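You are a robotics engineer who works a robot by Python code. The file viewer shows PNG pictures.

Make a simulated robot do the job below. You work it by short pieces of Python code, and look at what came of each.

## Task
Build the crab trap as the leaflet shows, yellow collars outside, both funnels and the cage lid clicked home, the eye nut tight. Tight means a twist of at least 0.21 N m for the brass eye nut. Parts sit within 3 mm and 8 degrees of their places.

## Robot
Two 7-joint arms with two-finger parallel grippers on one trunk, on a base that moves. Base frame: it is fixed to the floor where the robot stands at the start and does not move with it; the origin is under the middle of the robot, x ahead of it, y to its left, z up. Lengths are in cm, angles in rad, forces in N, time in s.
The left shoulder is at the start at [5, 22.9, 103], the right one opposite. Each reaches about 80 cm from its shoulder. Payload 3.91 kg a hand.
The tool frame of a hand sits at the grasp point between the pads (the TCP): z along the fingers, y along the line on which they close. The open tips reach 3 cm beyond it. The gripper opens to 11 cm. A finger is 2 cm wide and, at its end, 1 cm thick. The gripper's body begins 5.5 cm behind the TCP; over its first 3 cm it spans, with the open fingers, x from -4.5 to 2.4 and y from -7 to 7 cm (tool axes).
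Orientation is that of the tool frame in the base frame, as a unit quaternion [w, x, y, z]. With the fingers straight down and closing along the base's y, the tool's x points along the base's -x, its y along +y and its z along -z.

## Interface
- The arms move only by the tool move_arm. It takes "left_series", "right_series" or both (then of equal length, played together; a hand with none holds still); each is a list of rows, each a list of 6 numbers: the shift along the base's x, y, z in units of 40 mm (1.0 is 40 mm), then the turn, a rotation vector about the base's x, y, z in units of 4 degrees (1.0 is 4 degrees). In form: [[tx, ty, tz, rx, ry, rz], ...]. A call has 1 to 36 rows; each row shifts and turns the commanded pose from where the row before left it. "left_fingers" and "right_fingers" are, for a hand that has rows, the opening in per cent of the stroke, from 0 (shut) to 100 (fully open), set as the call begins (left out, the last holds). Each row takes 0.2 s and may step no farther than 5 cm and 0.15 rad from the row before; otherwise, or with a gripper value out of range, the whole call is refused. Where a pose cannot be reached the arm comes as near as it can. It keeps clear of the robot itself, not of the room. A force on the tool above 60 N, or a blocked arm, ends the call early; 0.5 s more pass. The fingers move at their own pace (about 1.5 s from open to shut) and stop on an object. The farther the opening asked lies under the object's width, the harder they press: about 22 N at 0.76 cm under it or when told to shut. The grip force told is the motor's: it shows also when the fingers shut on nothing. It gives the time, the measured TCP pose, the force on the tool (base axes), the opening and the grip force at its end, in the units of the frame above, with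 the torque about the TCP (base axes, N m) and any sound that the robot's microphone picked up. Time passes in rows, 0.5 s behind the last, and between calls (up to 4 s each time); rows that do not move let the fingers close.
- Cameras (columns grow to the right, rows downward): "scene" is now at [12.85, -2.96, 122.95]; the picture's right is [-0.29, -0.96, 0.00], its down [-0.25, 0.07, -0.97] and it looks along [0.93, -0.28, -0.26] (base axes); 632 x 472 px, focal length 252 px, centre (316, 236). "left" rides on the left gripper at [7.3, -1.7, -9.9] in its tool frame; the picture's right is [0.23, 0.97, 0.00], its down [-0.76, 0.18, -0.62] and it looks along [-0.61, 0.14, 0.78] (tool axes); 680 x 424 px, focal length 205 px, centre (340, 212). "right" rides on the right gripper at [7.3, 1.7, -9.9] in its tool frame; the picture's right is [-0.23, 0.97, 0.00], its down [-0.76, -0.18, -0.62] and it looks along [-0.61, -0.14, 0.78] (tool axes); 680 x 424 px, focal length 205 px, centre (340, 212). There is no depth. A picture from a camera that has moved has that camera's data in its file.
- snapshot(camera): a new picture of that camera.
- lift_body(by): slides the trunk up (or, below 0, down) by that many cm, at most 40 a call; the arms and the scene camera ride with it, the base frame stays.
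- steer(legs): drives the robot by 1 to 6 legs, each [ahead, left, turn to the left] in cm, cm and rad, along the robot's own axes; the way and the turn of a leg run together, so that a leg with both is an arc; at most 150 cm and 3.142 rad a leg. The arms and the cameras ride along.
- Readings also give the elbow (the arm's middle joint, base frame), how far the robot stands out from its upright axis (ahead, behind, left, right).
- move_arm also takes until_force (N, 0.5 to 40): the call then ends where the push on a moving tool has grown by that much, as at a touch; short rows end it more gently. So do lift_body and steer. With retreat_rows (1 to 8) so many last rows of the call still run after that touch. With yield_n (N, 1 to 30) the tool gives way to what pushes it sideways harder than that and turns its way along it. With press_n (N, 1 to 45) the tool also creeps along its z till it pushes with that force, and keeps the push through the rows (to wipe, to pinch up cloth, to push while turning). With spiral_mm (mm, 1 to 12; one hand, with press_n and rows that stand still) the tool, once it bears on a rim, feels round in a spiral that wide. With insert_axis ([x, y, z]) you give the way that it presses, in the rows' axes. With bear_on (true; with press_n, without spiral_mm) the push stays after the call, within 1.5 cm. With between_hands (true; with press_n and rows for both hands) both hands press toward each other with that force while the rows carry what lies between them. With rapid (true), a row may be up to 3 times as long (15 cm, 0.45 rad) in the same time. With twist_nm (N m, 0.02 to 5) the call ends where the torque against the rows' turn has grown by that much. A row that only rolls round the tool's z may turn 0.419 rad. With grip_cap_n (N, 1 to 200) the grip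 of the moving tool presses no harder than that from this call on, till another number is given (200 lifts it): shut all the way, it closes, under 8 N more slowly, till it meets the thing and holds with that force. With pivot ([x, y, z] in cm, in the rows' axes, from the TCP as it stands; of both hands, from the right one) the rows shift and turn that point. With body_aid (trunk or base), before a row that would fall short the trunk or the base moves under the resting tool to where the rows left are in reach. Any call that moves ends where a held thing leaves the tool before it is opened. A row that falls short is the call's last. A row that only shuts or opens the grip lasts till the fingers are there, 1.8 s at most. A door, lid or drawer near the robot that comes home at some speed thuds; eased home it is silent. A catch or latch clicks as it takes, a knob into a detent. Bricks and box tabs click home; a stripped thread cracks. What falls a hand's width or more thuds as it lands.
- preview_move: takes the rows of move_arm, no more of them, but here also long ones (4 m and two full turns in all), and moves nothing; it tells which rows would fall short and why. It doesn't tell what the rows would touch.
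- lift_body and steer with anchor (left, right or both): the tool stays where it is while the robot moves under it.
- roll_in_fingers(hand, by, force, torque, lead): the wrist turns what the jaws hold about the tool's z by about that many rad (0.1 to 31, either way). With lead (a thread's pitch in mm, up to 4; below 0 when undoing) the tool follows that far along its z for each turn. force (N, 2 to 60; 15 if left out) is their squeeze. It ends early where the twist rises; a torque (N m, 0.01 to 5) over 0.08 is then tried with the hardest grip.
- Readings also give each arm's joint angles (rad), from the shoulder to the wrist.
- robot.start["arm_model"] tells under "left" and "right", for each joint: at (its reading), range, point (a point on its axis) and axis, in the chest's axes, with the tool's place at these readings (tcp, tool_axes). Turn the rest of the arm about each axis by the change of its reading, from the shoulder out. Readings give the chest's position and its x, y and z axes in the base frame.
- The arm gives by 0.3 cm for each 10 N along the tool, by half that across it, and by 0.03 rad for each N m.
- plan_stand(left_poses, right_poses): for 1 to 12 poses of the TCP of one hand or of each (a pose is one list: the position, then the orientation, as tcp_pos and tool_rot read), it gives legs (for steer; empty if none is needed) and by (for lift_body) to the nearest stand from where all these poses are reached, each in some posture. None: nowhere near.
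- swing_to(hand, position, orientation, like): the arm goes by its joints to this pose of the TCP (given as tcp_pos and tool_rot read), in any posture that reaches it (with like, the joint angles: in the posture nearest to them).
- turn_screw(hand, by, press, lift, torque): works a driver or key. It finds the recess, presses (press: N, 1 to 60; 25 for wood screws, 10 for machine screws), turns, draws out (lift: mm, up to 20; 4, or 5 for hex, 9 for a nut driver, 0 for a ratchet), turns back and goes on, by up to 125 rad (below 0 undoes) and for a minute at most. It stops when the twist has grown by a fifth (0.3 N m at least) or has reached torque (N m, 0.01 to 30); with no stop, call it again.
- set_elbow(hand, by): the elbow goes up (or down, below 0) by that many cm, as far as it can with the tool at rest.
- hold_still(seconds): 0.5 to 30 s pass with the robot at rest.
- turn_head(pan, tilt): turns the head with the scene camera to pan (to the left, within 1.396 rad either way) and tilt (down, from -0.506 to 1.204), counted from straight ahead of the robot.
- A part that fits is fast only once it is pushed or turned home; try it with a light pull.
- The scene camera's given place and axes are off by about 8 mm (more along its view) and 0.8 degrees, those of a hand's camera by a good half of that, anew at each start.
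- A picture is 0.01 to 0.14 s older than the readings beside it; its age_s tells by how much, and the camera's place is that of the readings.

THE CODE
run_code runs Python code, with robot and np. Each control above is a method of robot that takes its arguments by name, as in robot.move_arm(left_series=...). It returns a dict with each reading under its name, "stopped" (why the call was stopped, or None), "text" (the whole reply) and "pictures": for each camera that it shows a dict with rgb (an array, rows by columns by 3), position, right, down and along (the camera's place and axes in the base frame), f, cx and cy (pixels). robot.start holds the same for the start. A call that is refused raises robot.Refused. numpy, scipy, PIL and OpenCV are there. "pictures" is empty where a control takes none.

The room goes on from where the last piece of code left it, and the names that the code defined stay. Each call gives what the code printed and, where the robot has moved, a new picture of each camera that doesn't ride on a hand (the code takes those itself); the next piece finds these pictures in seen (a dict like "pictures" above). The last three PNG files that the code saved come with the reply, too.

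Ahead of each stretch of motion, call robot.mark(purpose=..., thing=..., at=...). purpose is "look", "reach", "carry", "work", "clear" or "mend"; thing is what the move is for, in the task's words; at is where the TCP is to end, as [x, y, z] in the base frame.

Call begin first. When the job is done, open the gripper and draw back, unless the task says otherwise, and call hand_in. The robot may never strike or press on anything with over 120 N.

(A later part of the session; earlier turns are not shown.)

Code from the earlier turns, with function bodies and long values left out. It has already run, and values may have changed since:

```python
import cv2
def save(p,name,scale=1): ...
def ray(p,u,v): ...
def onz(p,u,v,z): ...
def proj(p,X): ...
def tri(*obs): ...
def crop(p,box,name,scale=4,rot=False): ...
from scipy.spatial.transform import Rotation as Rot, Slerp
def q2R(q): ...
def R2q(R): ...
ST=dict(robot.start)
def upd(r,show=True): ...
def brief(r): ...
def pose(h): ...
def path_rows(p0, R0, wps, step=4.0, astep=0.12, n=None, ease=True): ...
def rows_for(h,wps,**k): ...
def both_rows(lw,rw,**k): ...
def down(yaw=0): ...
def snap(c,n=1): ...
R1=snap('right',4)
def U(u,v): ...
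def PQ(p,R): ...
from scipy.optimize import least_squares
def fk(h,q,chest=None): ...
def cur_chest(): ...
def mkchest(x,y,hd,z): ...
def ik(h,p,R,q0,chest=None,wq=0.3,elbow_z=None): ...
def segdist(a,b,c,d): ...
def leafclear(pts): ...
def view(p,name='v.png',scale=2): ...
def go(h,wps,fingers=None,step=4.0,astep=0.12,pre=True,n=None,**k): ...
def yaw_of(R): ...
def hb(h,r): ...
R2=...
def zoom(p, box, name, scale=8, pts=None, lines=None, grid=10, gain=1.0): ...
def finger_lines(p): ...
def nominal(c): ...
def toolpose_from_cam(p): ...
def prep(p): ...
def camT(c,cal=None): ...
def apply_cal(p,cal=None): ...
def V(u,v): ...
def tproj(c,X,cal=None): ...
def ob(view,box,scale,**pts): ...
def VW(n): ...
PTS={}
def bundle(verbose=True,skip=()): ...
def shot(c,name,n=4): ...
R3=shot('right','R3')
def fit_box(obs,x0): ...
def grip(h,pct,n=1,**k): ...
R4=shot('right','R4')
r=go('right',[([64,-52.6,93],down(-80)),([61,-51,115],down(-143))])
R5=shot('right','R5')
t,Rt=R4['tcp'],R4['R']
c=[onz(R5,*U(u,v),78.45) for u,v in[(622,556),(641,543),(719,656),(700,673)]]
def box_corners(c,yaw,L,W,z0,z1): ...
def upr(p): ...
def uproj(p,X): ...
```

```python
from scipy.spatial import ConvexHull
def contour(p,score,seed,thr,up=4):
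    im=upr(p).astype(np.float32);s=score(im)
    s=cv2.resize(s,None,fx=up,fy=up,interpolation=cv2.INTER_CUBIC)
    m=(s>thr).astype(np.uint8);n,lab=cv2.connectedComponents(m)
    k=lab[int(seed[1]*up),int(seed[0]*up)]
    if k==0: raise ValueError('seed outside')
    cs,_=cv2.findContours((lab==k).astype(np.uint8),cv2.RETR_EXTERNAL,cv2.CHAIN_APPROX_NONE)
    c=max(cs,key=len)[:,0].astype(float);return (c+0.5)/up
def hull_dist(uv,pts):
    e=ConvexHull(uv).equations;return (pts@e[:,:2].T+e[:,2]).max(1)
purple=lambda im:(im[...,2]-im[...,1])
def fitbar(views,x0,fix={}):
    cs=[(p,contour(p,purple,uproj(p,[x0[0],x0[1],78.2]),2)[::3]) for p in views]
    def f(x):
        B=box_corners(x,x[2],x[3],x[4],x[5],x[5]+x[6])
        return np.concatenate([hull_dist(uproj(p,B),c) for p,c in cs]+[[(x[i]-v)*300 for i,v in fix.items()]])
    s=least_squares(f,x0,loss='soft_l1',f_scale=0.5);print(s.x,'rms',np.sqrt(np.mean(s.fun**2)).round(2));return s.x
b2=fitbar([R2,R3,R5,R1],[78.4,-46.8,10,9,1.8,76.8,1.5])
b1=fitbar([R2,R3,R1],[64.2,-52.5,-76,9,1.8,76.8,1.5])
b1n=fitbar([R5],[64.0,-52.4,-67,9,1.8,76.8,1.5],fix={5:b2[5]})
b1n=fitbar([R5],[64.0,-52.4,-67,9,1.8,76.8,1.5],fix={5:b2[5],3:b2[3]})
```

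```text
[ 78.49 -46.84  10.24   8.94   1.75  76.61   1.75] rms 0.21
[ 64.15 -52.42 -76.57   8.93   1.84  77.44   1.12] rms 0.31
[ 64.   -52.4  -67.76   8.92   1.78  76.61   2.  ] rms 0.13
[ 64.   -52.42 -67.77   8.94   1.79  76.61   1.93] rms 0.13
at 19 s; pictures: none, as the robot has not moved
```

```python
robot.mark(purpose='mend',thing='ballast bar',at=[64.0,-52.4,79.7])
r=go('right',[([64.0,-52.4,86],down(-67.8)),([64.0,-52.4,80.8],down(-67.8))],fingers=36)
rows=[[0,0,-0.2/4,0,0,0]]*8+[[0,0,0.12/4,0,0,0]]
r=robot.move_arm(right_series=rows,until_force=2.5,retreat_rows=1);upd(r,False);hb('right',r)
R6=shot('right','R6');zoom(R6,(240,170,440,320),'a.png',6)
```

```text
t 20.4 stop:None right [ 63.79 -52.62  80.73] yaw -67.6 z-axis [0.004, 0.002, -1.0] F [0.7, -0.6, -0.2] M [0.01, 0.03, 0.0] gap 4.0 gf 0.0
   q [1.237, 1.094, -2.075, 1.194, -1.389, 0.768, -1.946] elbow [42.78, -50.93, 120.98] chest [25.24, -0.61, 126.93] leaf clear 18.4
   >> right joints allow a turn about the tool's z of: [5.061, -1.047]
t 22.5 stop:None right [ 63.91 -52.58  80.06] yaw -67.6 z-axis [0.003, 0.001, -1.0] F [-0.1, -0.6, 0.2] M [-0.03, 0.01, -0.03] gap 4.0 gf 0.1
   q [1.218, 1.082, -2.07, 1.173, -1.381, 0.757, -1.955] elbow [43.01, -50.95, 120.55] chest [25.24, -0.61, 126.93] leaf clear 18.6
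   >> right joints allow a turn about the tool's z of: [5.061, -1.047]
   >> a touch in row 6; it went on from row 9
at 23 s; pictures: scene, a.png
```

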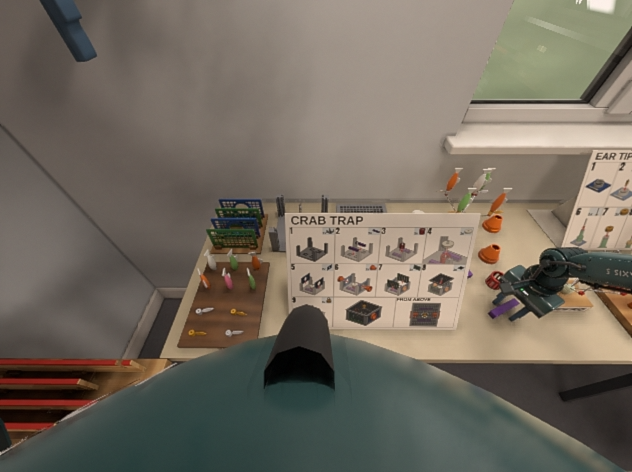

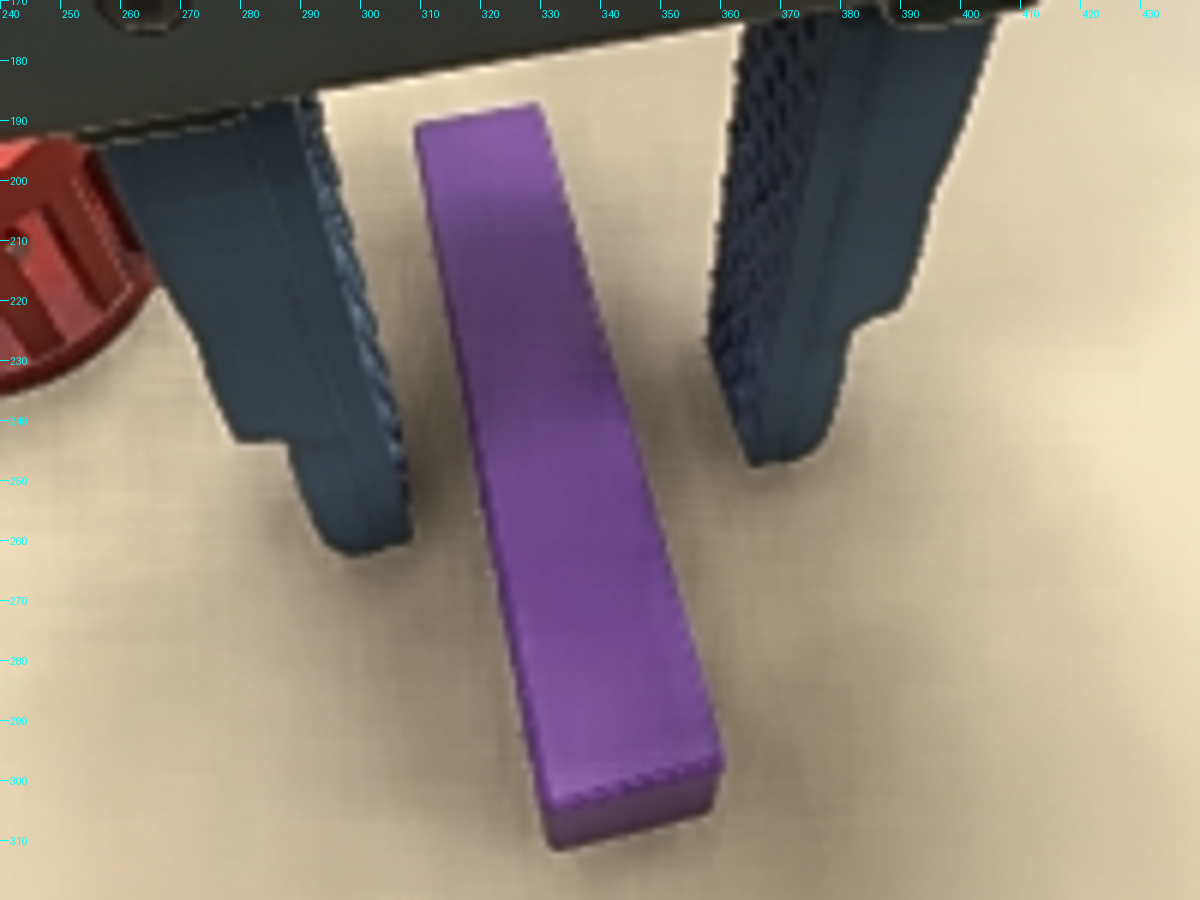

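```python
TZ=76.85
CMD={}
def cmdpose(h): return CMD[h] if h in CMD else pose(h)
def track(h,rows,r,K=0.3):
    m=pose(h)
    if h not in CMD or r['stopped'] or 'touch' in r['text'] or 'short' in r['text']: CMD[h]=m;return
    p,Rr=CMD[h]
    for w in rows:
        p=p+4*np.array(w[:3]);Rr=Rot.from_rotvec(np.radians(4*np.array(w[3:])))*Rr
    if np.linalg.norm(m[0]-p)>0.6 and np.linalg.norm(r[h+'_ft_force'])<4: K=1
    if np.linalg.norm(r[h+'_ft_force'])>4.5: K=0
    CMD[h]=(p+K*(m[0]-p),Rot.from_rotvec(K*(m[1]*Rr.inv()).as_rotvec())*Rr)
def rows_for(h,wps,**k):
    p0,R0=cmdpose(h); return path_rows(p0,R0,wps,**k)
def run(h,rows,fingers=None,**k):
    a={h+'_series':[list(map(float,w)) for w in rows]}
    if fingers is not None: a[h+'_fingers']=fingers
    if h not in CMD: CMD[h]=pose(h)
    r=robot.move_arm(**a,**k);upd(r,False)
    if any(x in k for x in('press_n','yield_n','pivot','body_aid')): CMD[h]=pose(h)
    else: track(h,rows,r)
    hb(h,r);return r
def go(h,wps,fingers=None,step=4.0,astep=0.12,pre=True,n=None,still=0,**k):
    rows=rows_for(h,wps,step=step,astep=astep,n=n)+[[0]*6]*still
    if pre:
        t=robot.preview_move(**{h+'_series':rows})['text']
        if 'every row is in reach' not in t:
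            print('PREVIEW:',t);return None
    return run(h,rows,fingers,**k)
def grip(h,pct,n=1,**k): return run(h,[[0]*6]*n,pct,**k)
b=fitbar([R6,R5],[64.0,-52.4,-67.8,9,1.8,76.8,1.6],fix={5:TZ})
print(R6['R'].inv().apply([b[0],b[1],TZ]-R6['tcp']))
d=np.array([b[0],b[1],R6['tcp'][2]])-R6['tcp'];p,Rr=pose('right')
r=go('right',[(p+d,down(b[2]))],n=1)
r=grip('right',0,n=3)
F0=r['right_ft_force']
r=go('right',[(cmdpose('right')[0]+[0,0,3],None)],step=1,still=3)
R7=shot('right','R7');zoom(R7,(240,170,440,320),'a.png',6)
```

```text
[ 64.13 -52.38 -67.74   8.89   1.82  76.85   1.6 ] rms 0.61
[0.05 0.29 3.31]
t 23.1 stop:None right [ 64.1  -52.49  80.1 ] yaw -68.1 z-axis [-0.005, 0.003, -1.0] F [0.1, 0.8, -0.4] M [0.01, 0.0, -0.02] gap 4.0 gf 0.0
   q [1.216, 1.066, -2.066, 1.154, -1.37, 0.773, -1.953] elbow [43.25, -50.42, 120.4] chest [25.26, -0.6, 126.93] leaf clear 18.2
   >> right joints allow a turn about the tool's z of: [5.061, -1.047]
t 24.2 stop:None right [ 64.09 -52.48  80.11] yaw -68.1 z-axis [-0.005, 0.003, -1.0] F [-0.6, -0.7, -0.4] M [0.08, 0.03, 0.05] gap 1.76 gf 22.1
   q [1.216, 1.066, -2.066, 1.154, -1.37, 0.773, -1.953] elbow [43.25, -50.42, 120.4] chest [25.24, -0.61, 126.93] leaf clear 18.2
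   >> right joints allow a turn about the tool's z of: [5.061, -1.047]
t 25.9 stop:None right [ 64.21 -52.46  83.09] yaw -68.1 z-axis [-0.006, 0.002, -1.0] F [-0.7, 0.3, -1.6] M [-0.01, 0.04, 0.01] gap 1.76 gf 21.7
   q [1.297, 1.134, -2.065, 1.251, -1.428, 0.834, -1.908] elbow [41.65, -51.44, 121.85] chest [25.25, -0.63, 126.93] leaf clear 17.7
   >> right joints allow a turn about the tool's z of: [4.887, -1.047]
at 26 s; pictures: scene, a.png
```

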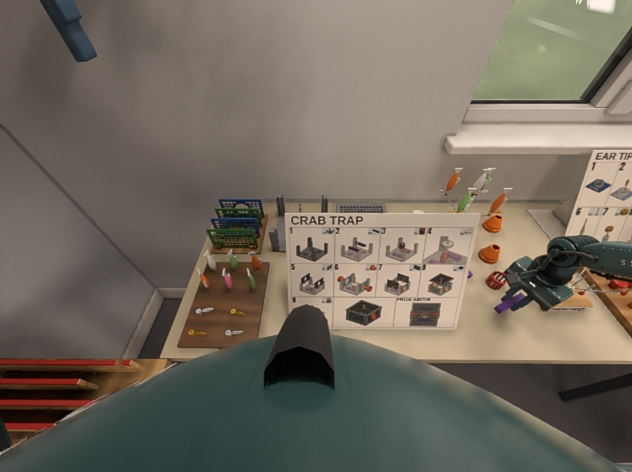

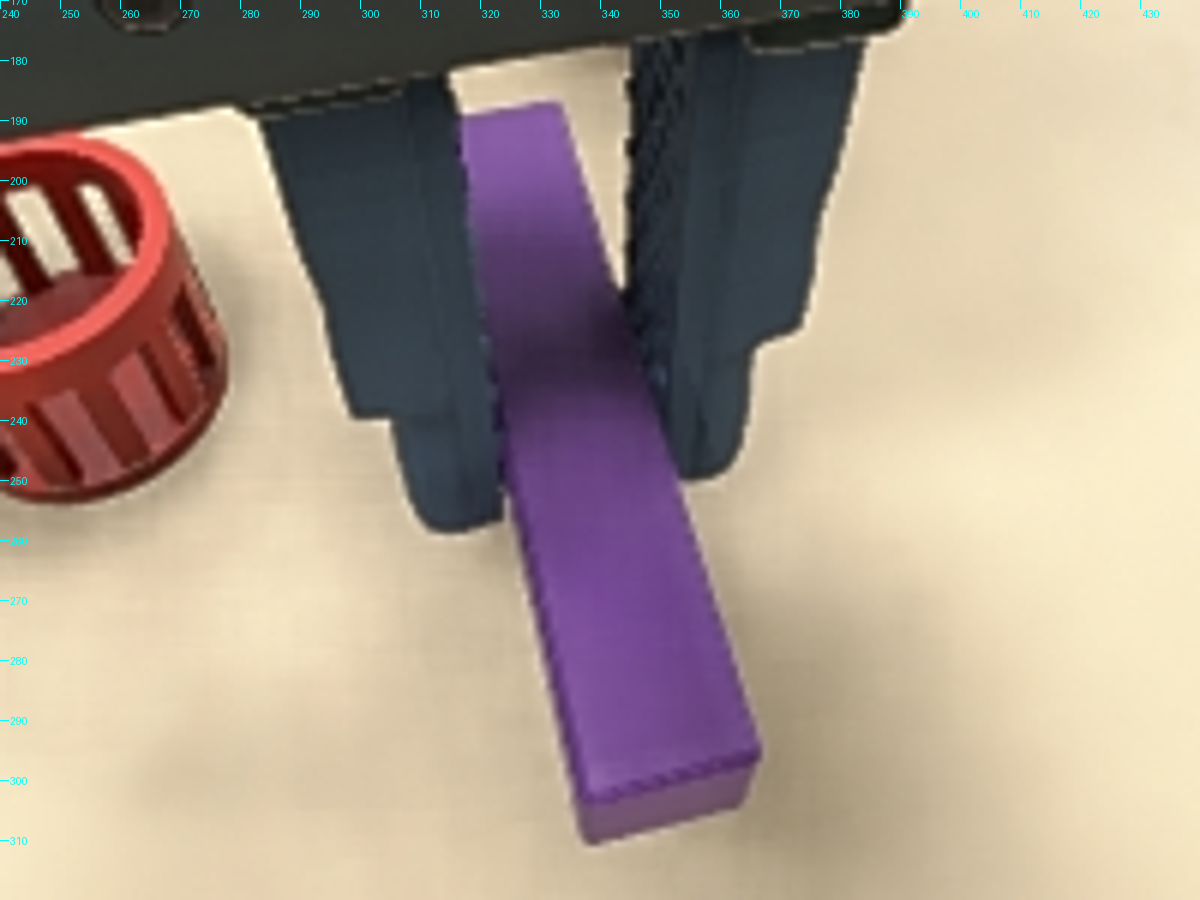

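```python
robot.mark(purpose='carry',thing='ballast bar',at=[99,1,81])
r=go('right',[([64,-52.5,93],down(-72)),([61,-51,115],down(-143))],step=3)
R8=shot('right','R8');view(R8,'r.png')
```

```text
t 29.6 stop:None right [ 60.91 -50.87 115.12] yaw -142.9 z-axis [-0.004, -0.001, -1.0] F [-0.1, -0.2, -2.8] M [0.01, 0.02, -0.02] gap 1.76 gf 22.0
   q [1.845, 1.503, -1.637, 1.738, -1.518, 1.775, -0.454] elbow [31.91, -54.68, 127.92] chest [25.26, -0.63, 126.93] leaf clear 30.9
   >> right joints allow a turn about the tool's z of: [3.316, -2.443]
at 30 s; pictures: scene, r.png
```

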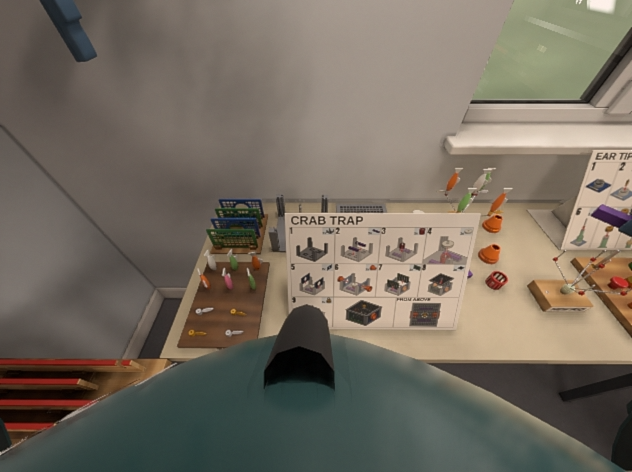

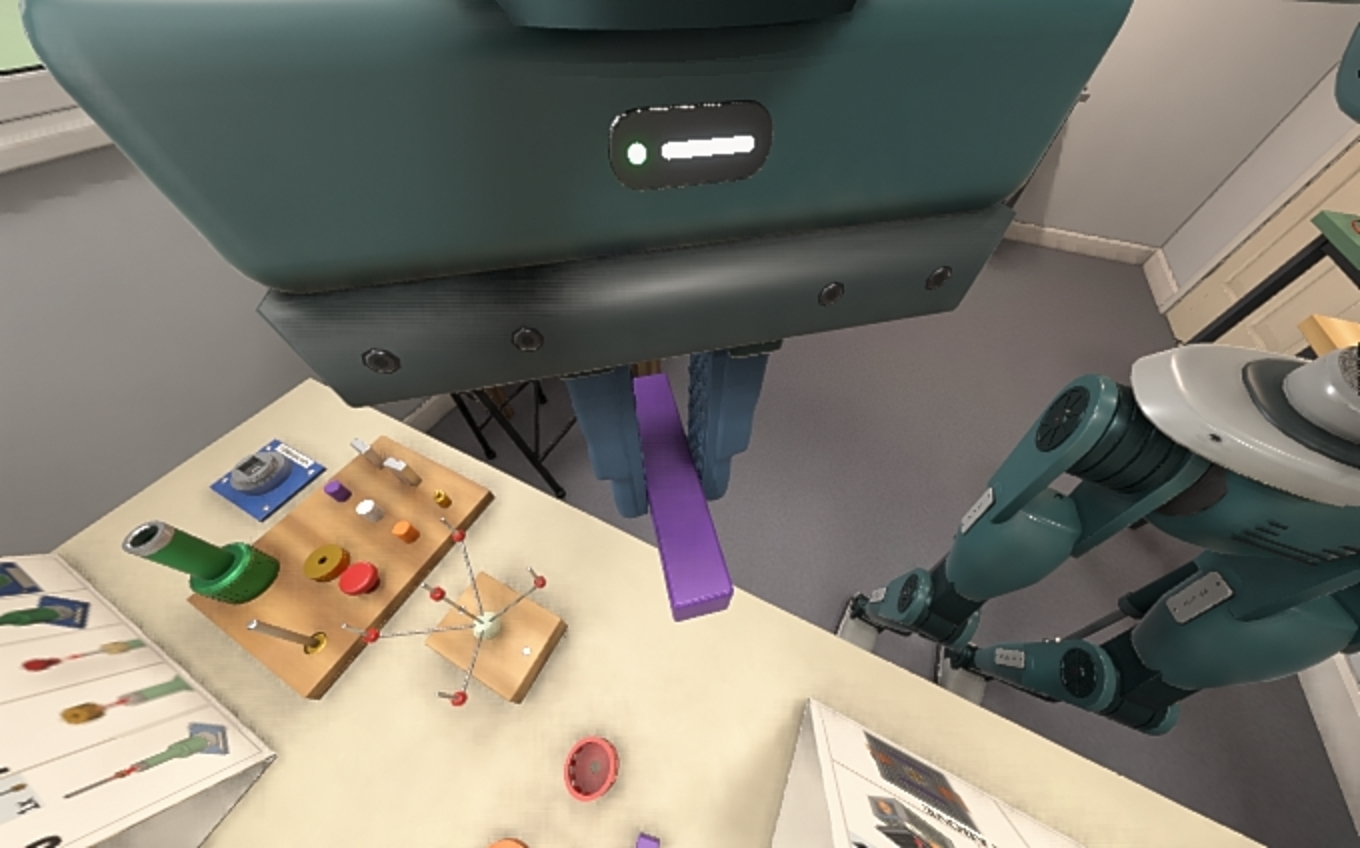

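```python
def ony(p,u,v,y):
    o,d=ray(p,u,v); return o+d*(y-o[1])/d[1]
for nm,(u,v),ys in[('hip',(1063,416),(-15,-18)),('rknee',(910,595),(-15,-18)),('lknee',(1080,672),(3,6)),('lknee front',(1160,733),(10,14)),('rthigh front',(1060,590),(-8,-11)),('lthigh front',(1310,672),(8,11)),('pelvis front',(1350,507),(-1,2)),('waist',(1300,410),(-3,-1)),('pelvis side',(1135,375),(-14,-16))]:
    print(nm,[ony(R8,*U(u,v),y) for y in ys])
print('edge',[onz(R8,*U(u,v),TZ) for u,v in[(735,586),(1000,715),(1262,845)]])
print('leaf',[onz(R8,*U(u,v),TZ) for u,v in[(810,698),(774,846)]])
zoom(R8,(400,150,680,424),'a.png',4,gain=1.3)
```

```text
hip [array([ 15.51, -15.  ,  83.37]), array([ 20.35, -18.  ,  87.26])]
rknee [array([ 26.83, -15.  ,  39.41]), array([ 30.62, -18.  ,  47.37])]
lknee [array([35.63,  3.  , 55.08]), array([33.71,  6.  , 50.89])]
lknee front [array([40.46, 10.  , 57.37]), array([38.56, 14.  , 52.63])]
rthigh front [array([32.17, -8.  , 68.98]), array([ 34.88, -11.  ,  73.27])]
lthigh front [array([36.53,  8.  , 77.55]), array([34.84, 11.  , 74.96])]
pelvis front [array([29.19, -1.  , 93.01]), array([26.69,  2.  , 90.92])]
waist [array([19.94, -3.  , 95.08]), array([17.78, -1.  , 93.72])]
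pelvis side [array([ 16.88, -14.  ,  92.62]), array([ 19.93, -16.  ,  94.58])]
edge [array([ 51.77, -47.58,  76.85]), array([ 52.87, -20.21,  76.85]), array([53.84, -0.63, 76.85])]
leaf [array([ 58.95, -37.28,  76.85]), array([ 70.35, -37.7 ,  76.85])]
at 30 s; pictures: a.png
```

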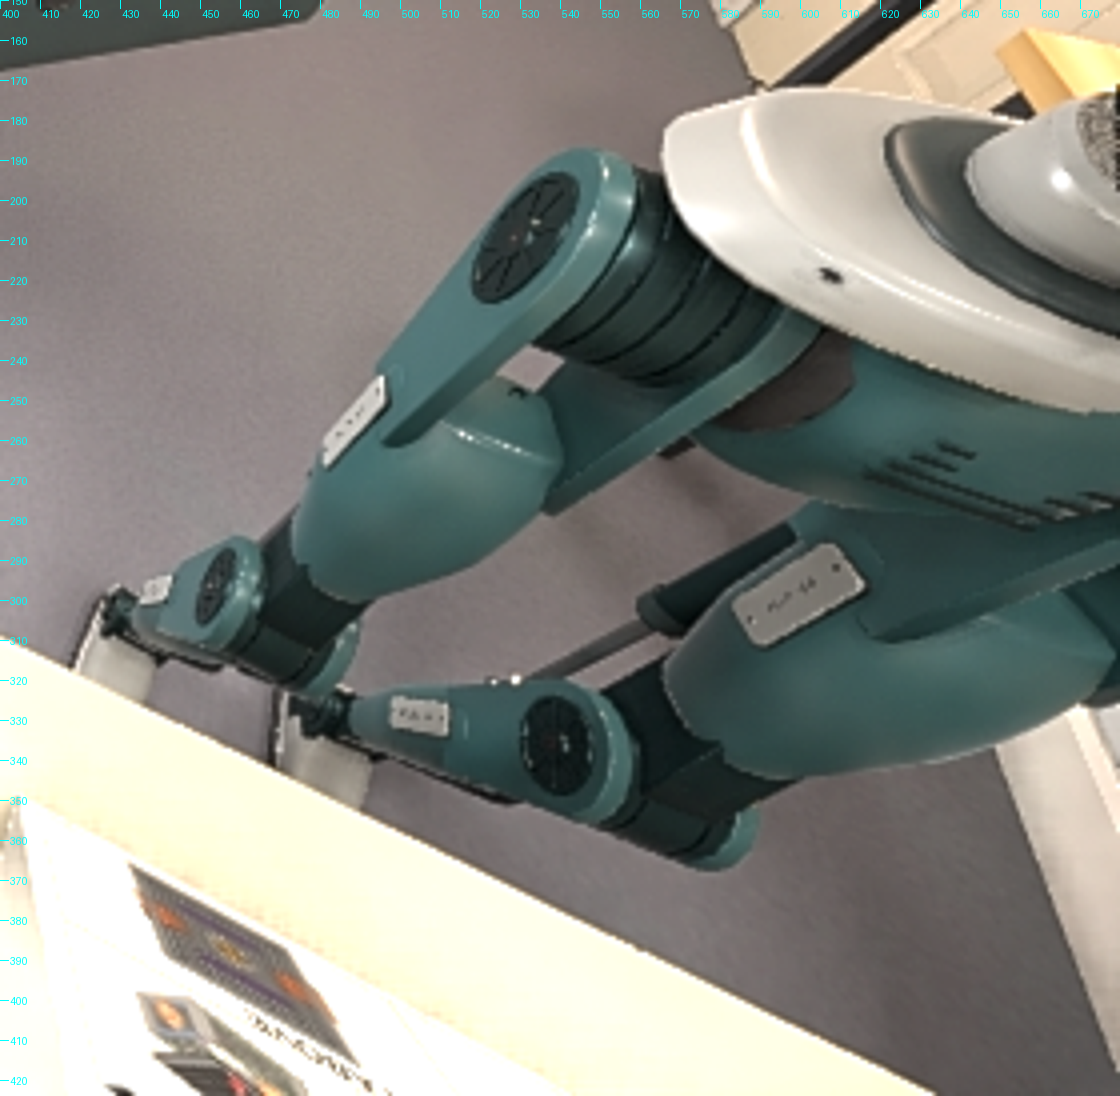

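```python
def drive(x,y,hd,**k):
    X,Y,H=ST['robot x, y, heading'];dth=np.radians(hd)-H
    d=Rot.from_euler('z',-(H+dth/2)).apply([x-X,y-Y,0])[:2]/np.sinc(dth/2/np.pi)
    r=robot.steer(legs=[[float(d[0]),float(d[1]),float(dth)]],**k);upd(r);CMD.clear()
    print('  robot',r['robot x, y, heading'],'deg %.1f'%np.degrees(r['robot x, y, heading'][2]),'chest',r['chest position'],'elbows',r['left_elbow'],r['right_elbow'],'out',r['stands out']);return r
r=drive(32,-9,48)
R9=shot('right','R9');view(R9,'r.png')
L2=shot('left','L2');view(L2,'l.png')
```

```text
t 36.2 stopped: stopped in leg 1: the robot was blocked (the scanner: something stands in the base's way); the commanded pose is now the measured one
  left [47.83, 37.72, 136.85] [-0.001, -0.281, 0.96, 0.0] F [0.3, 0.9, -0.4] M [0.03, -0.02, -0.02] gap 10.99 gf 0.1
  right [87.62, -27.83, 114.96] [0.001, 0.806, 0.592, -0.001] F [0.1, -0.3, -2.6] M [0.02, -0.02, 0.02] gap 1.76 gf 21.7
  >> stops so far: 1
  >> stopped in leg 1: the robot was blocked (the scanner: something stands in the base's way); the commanded pose is now the measured one
  robot [29.23, -7.15, 0.569] deg 32.6 chest [29.2, -7.43, 127.06] elbows [20.33, 40.14, 144.31] [65.78, -47.74, 127.92] out [47.3, 29.5, 52.1, 59.0]
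at 36 s; pictures: scene, r.png, l.png
```

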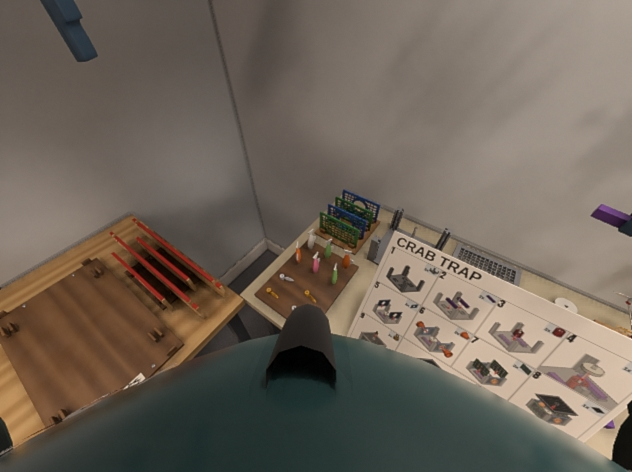

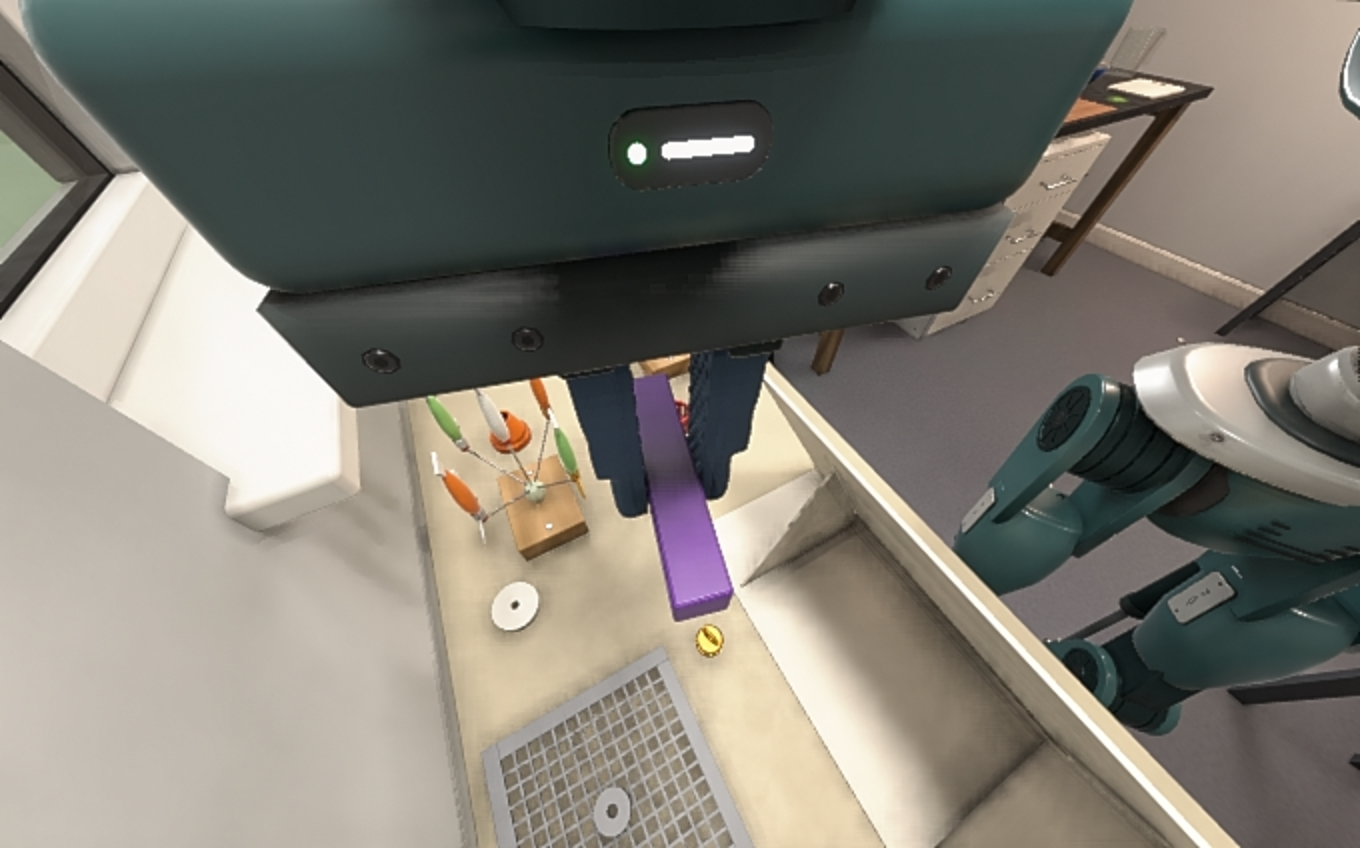

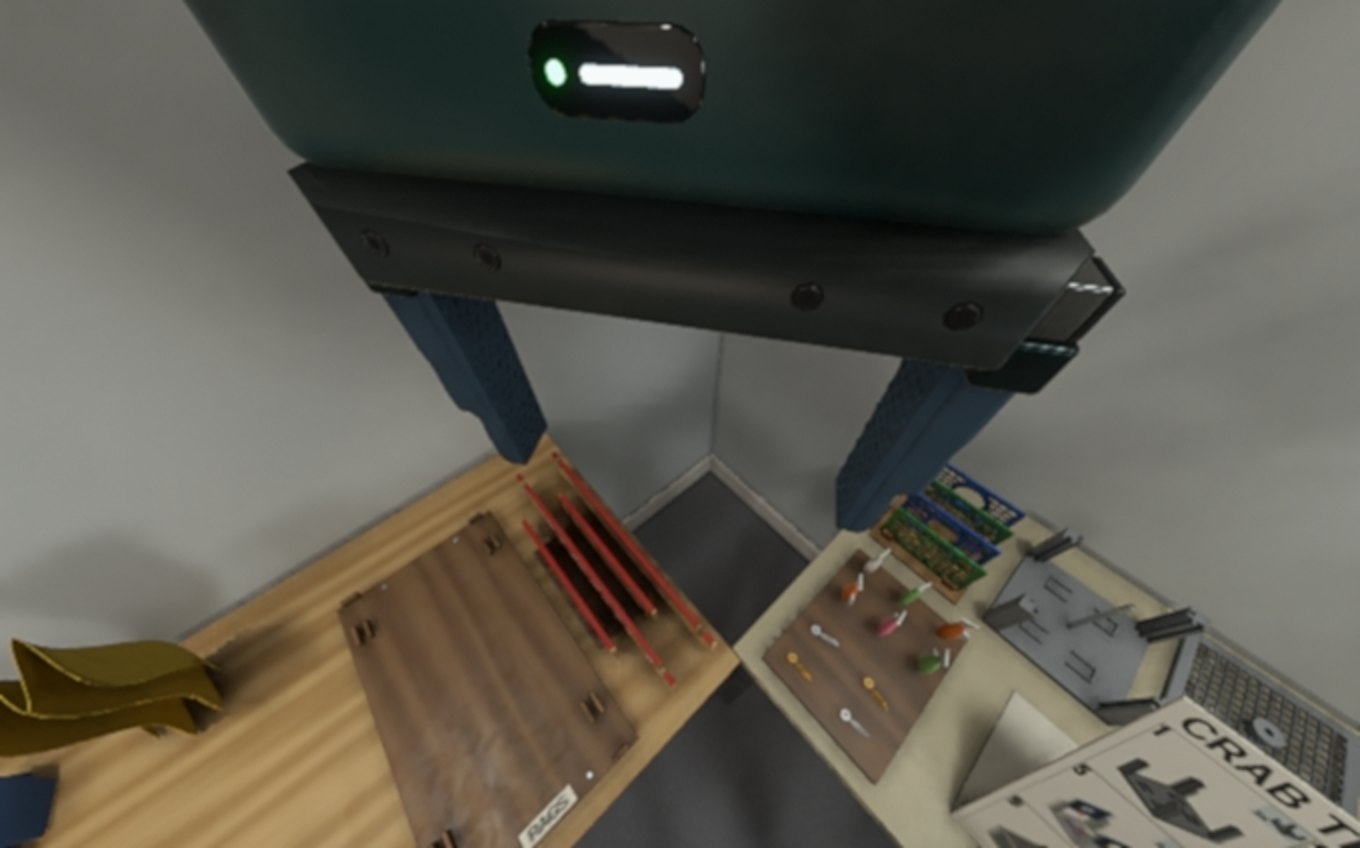

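```python
def stand_of(r):
    if r.get('legs') is None: return None
    x,y,h=ST['robot x, y, heading']
    for a,l,t in r['legs']:
        d=Rot.from_euler('z',h+t/2).apply([a,l,0])*np.sinc(t/2/np.pi);x+=d[0];y+=d[1];h+=t
    return (round(x,1),round(y,1),round(np.degrees(h)),r['by'])
for h in('right','left'):
  for y in(1,-20,-50):
    for x in(99,103,106,109,112,115):
        r=robot.plan_stand(**{h+'_poses':[PQ([x,y,92],down(-90 if h=='right' else 90))]})
        print(h,x,y,stand_of(r))
```

```text
right 99 1 (np.float64(31.5), np.float64(3.2), 48, -20.0)
right 103 1 (np.float64(31.5), np.float64(3.2), 63, -20.0)
right 106 1 (np.float64(31.5), np.float64(3.2), 63, -20.0)
right 109 1 (np.float64(31.5), np.float64(3.2), 63, -20.0)
right 112 1 (np.float64(33.3), np.float64(-13.5), 93, -20.0)
right 115 1 None
right 99 -20 (np.float64(29.2), np.float64(-7.2), 48, -20.0)
right 103 -20 (np.float64(29.2), np.float64(-7.2), 63, -20.0)
right 106 -20 (np.float64(33.3), np.float64(-13.5), 93, -20.0)
right 109 -20 (np.float64(33.3), np.float64(-13.5), 93, -20.0)
right 112 -20 (np.float64(33.3), np.float64(-13.5), 93, -20.0)
right 115 -20 None
right 99 -50 (np.float64(31.0), np.float64(-23.8), 63, -20.0)
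right 103 -50 (np.float64(31.0), np.float64(-23.8), 63, -20.0)
right 106 -50 (np.float64(31.0), np.float64(-23.8), 63, -20.0)
right 109 -50 (np.float64(32.8), np.float64(-40.5), 93, -20.0)
right 112 -50 None
right 115 -50 None
left 99 1 (np.float64(29.2), np.float64(-7.2), -57, -20.0)
left 103 1 (np.float64(31.5), np.float64(3.2), -57, -20.0)
left 106 1 (np.float64(31.5), np.float64(3.2), -57, -20.0)
left 109 1 (np.float64(31.5), np.float64(3.2), -57, -20.0)
left 112 1 None
left 115 1 None
left 99 -20 (np.float64(31.0), np.float64(-23.8), -57, -30.0)
left 103 -20 (np.float64(31.0), np.float64(-23.8), -57, -30.0)
left 106 -20 (np.float64(31.0), np.float64(-23.8), -57, -30.0)
left 109 -20 (np.float64(31.0), np.float64(-23.8), -57, -30.0)
left 112 -20 None
left 115 -20 None
left 99 -50 (np.float64(30.5), np.float64(-50.9), -57, -30.0)
left 103 -50 (np.float64(30.5), np.float64(-50.9), -57, -30.0)
left 106 -50 (np.float64(30.5), np.float64(-50.9), -57, -30.0)
left 109 -50 None
left 112 -50 None
left 115 -50 None
at 36 s; pictures: scene
```

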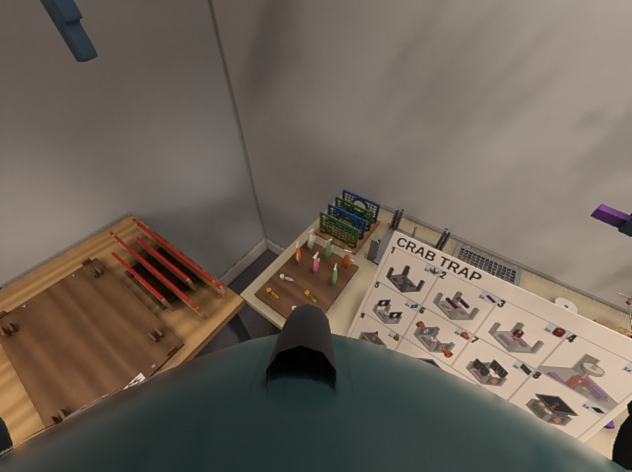

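```python
r=drive(27.8,-2,56)
R10=shot('right','R10');view(R10,'r.png')
```

```text
t 39.1 stopped: stopped in leg 1: the robot was blocked (the scanner: something stands in the base's way); the commanded pose is now the measured one
  left [44.86, 39.68, 136.93] [0.0, -0.312, 0.95, 0.0] F [0.4, 0.4, 0.6] M [0.0, 0.0, -0.03] gap 10.99 gf 0.1
  right [88.74, -23.32, 114.97] [0.001, 0.787, 0.617, -0.002] F [0.3, 0.5, -1.9] M [0.01, -0.02, 0.03] gap 1.76 gf 21.9
  >> stops so far: 2
  >> stopped in leg 1: the robot was blocked (the scanner: something stands in the base's way); the commanded pose is now the measured one
  robot [29.11, -6.68, 0.634] deg 36.3 chest [29.23, -6.49, 127.02] elbows [16.89, 40.76, 144.1] [68.34, -44.32, 128.04] out [47.3, 29.5, 52.1, 59.0]
at 39 s; pictures: scene, r.png
```

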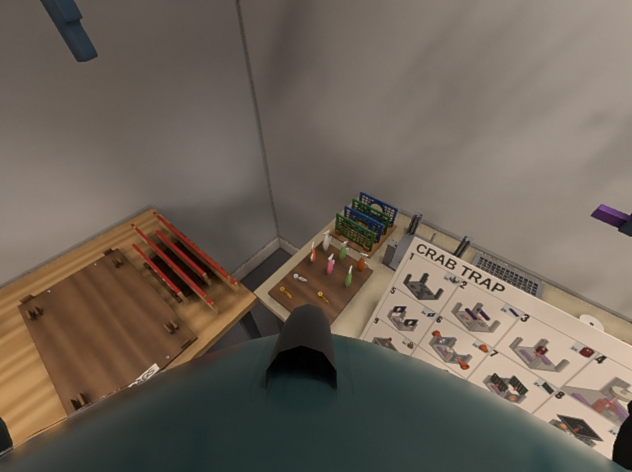

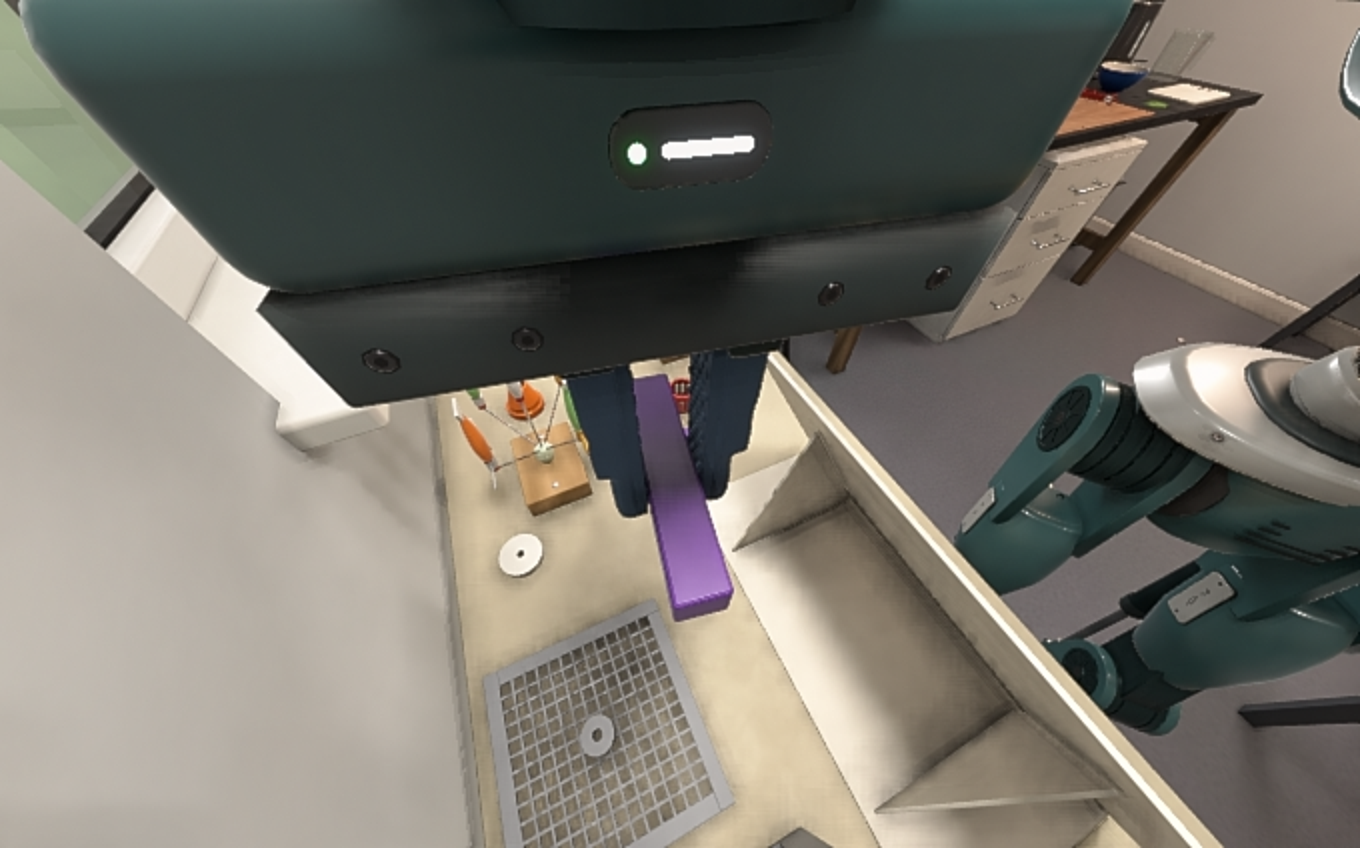

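```python
def legs_to(poses):
    X,Y,H=ST['robot x, y, heading'];legs=[]
    for x,y,hd in poses:
        dth=np.radians(hd)-H
        d=Rot.from_euler('z',-(H+dth/2)).apply([x-X,y-Y,0])[:2]/np.sinc(dth/2/np.pi)
        legs.append([float(d[0]),float(d[1]),float(dth)]);X,Y,H=x,y,np.radians(hd)
    return legs
def drive(*poses,**k):
    r=robot.steer(legs=legs_to(poses),**k);upd(r);CMD.clear()
    print('  robot',r['robot x, y, heading'],'deg %.1f'%np.degrees(r['robot x, y, heading'][2]),'chest',r['chest position'],'elbows',r['left_elbow'],r['right_elbow'],'out',r['stands out']);return r
r=drive((26.3,-5.5,36.5),(26.5,-1,57))
R11=shot('right','R11');view(R11,'r.png')
```

```text
t 41.5 stopped: None
  left [24.82, 47.94, 136.92] [0.001, -0.478, 0.878, 0.0] F [-1.1, -0.6, 0.2] M [0.03, 0.01, -0.03] gap 10.99 gf 0.0
  right [88.15, 4.52, 115.02] [0.001, 0.663, 0.749, -0.001] F [-0.3, -0.2, -1.2] M [-0.02, 0.0, 0.04] gap 1.76 gf 21.8
  >> stops so far: 2
  robot [26.44, -0.97, 0.997] deg 57.1 chest [26.46, -0.86, 127.04] elbows [-1.55, 38.95, 144.16] [76.52, -22.47, 128.0] out [47.3, 29.5, 52.2, 59.0]
at 42 s; pictures: scene, r.png
```

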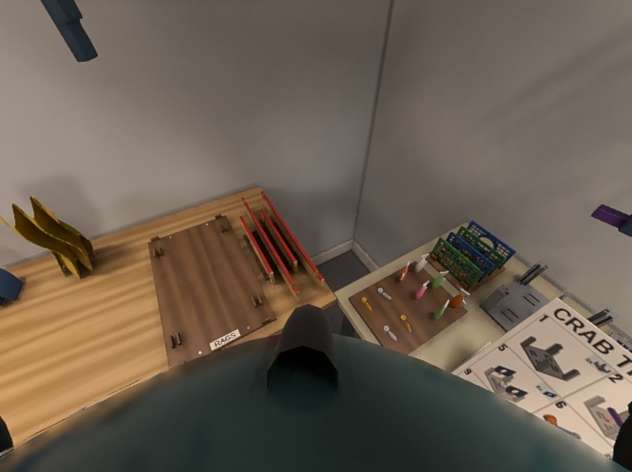

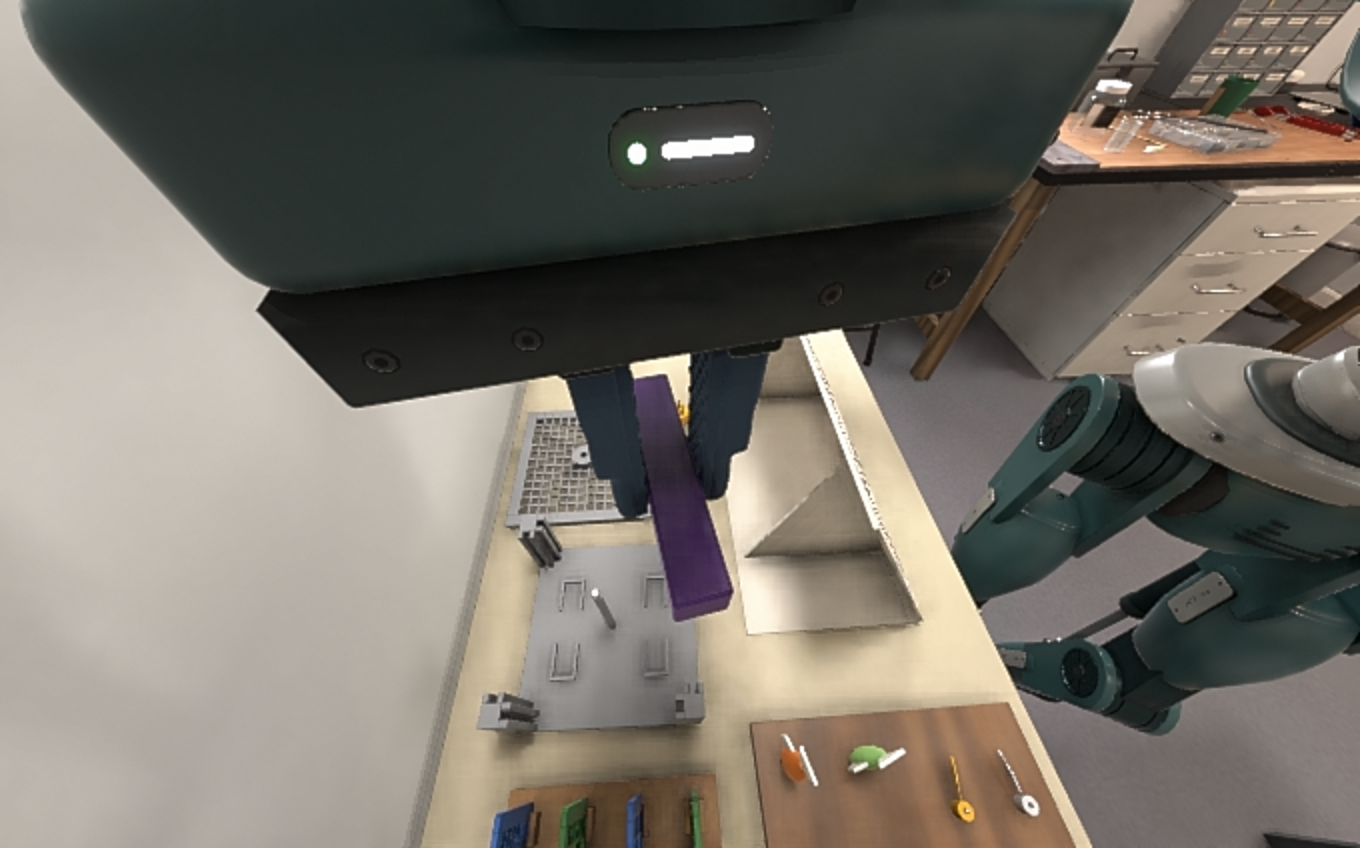

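```python
zoom(R11,(220,240,380,424),'a.png',7,gain=1.1)
zoom(L2,(470,250,620,370),'b.png',8,gain=1.3)
```

```text
at 42 s; pictures: a.png, b.png
```

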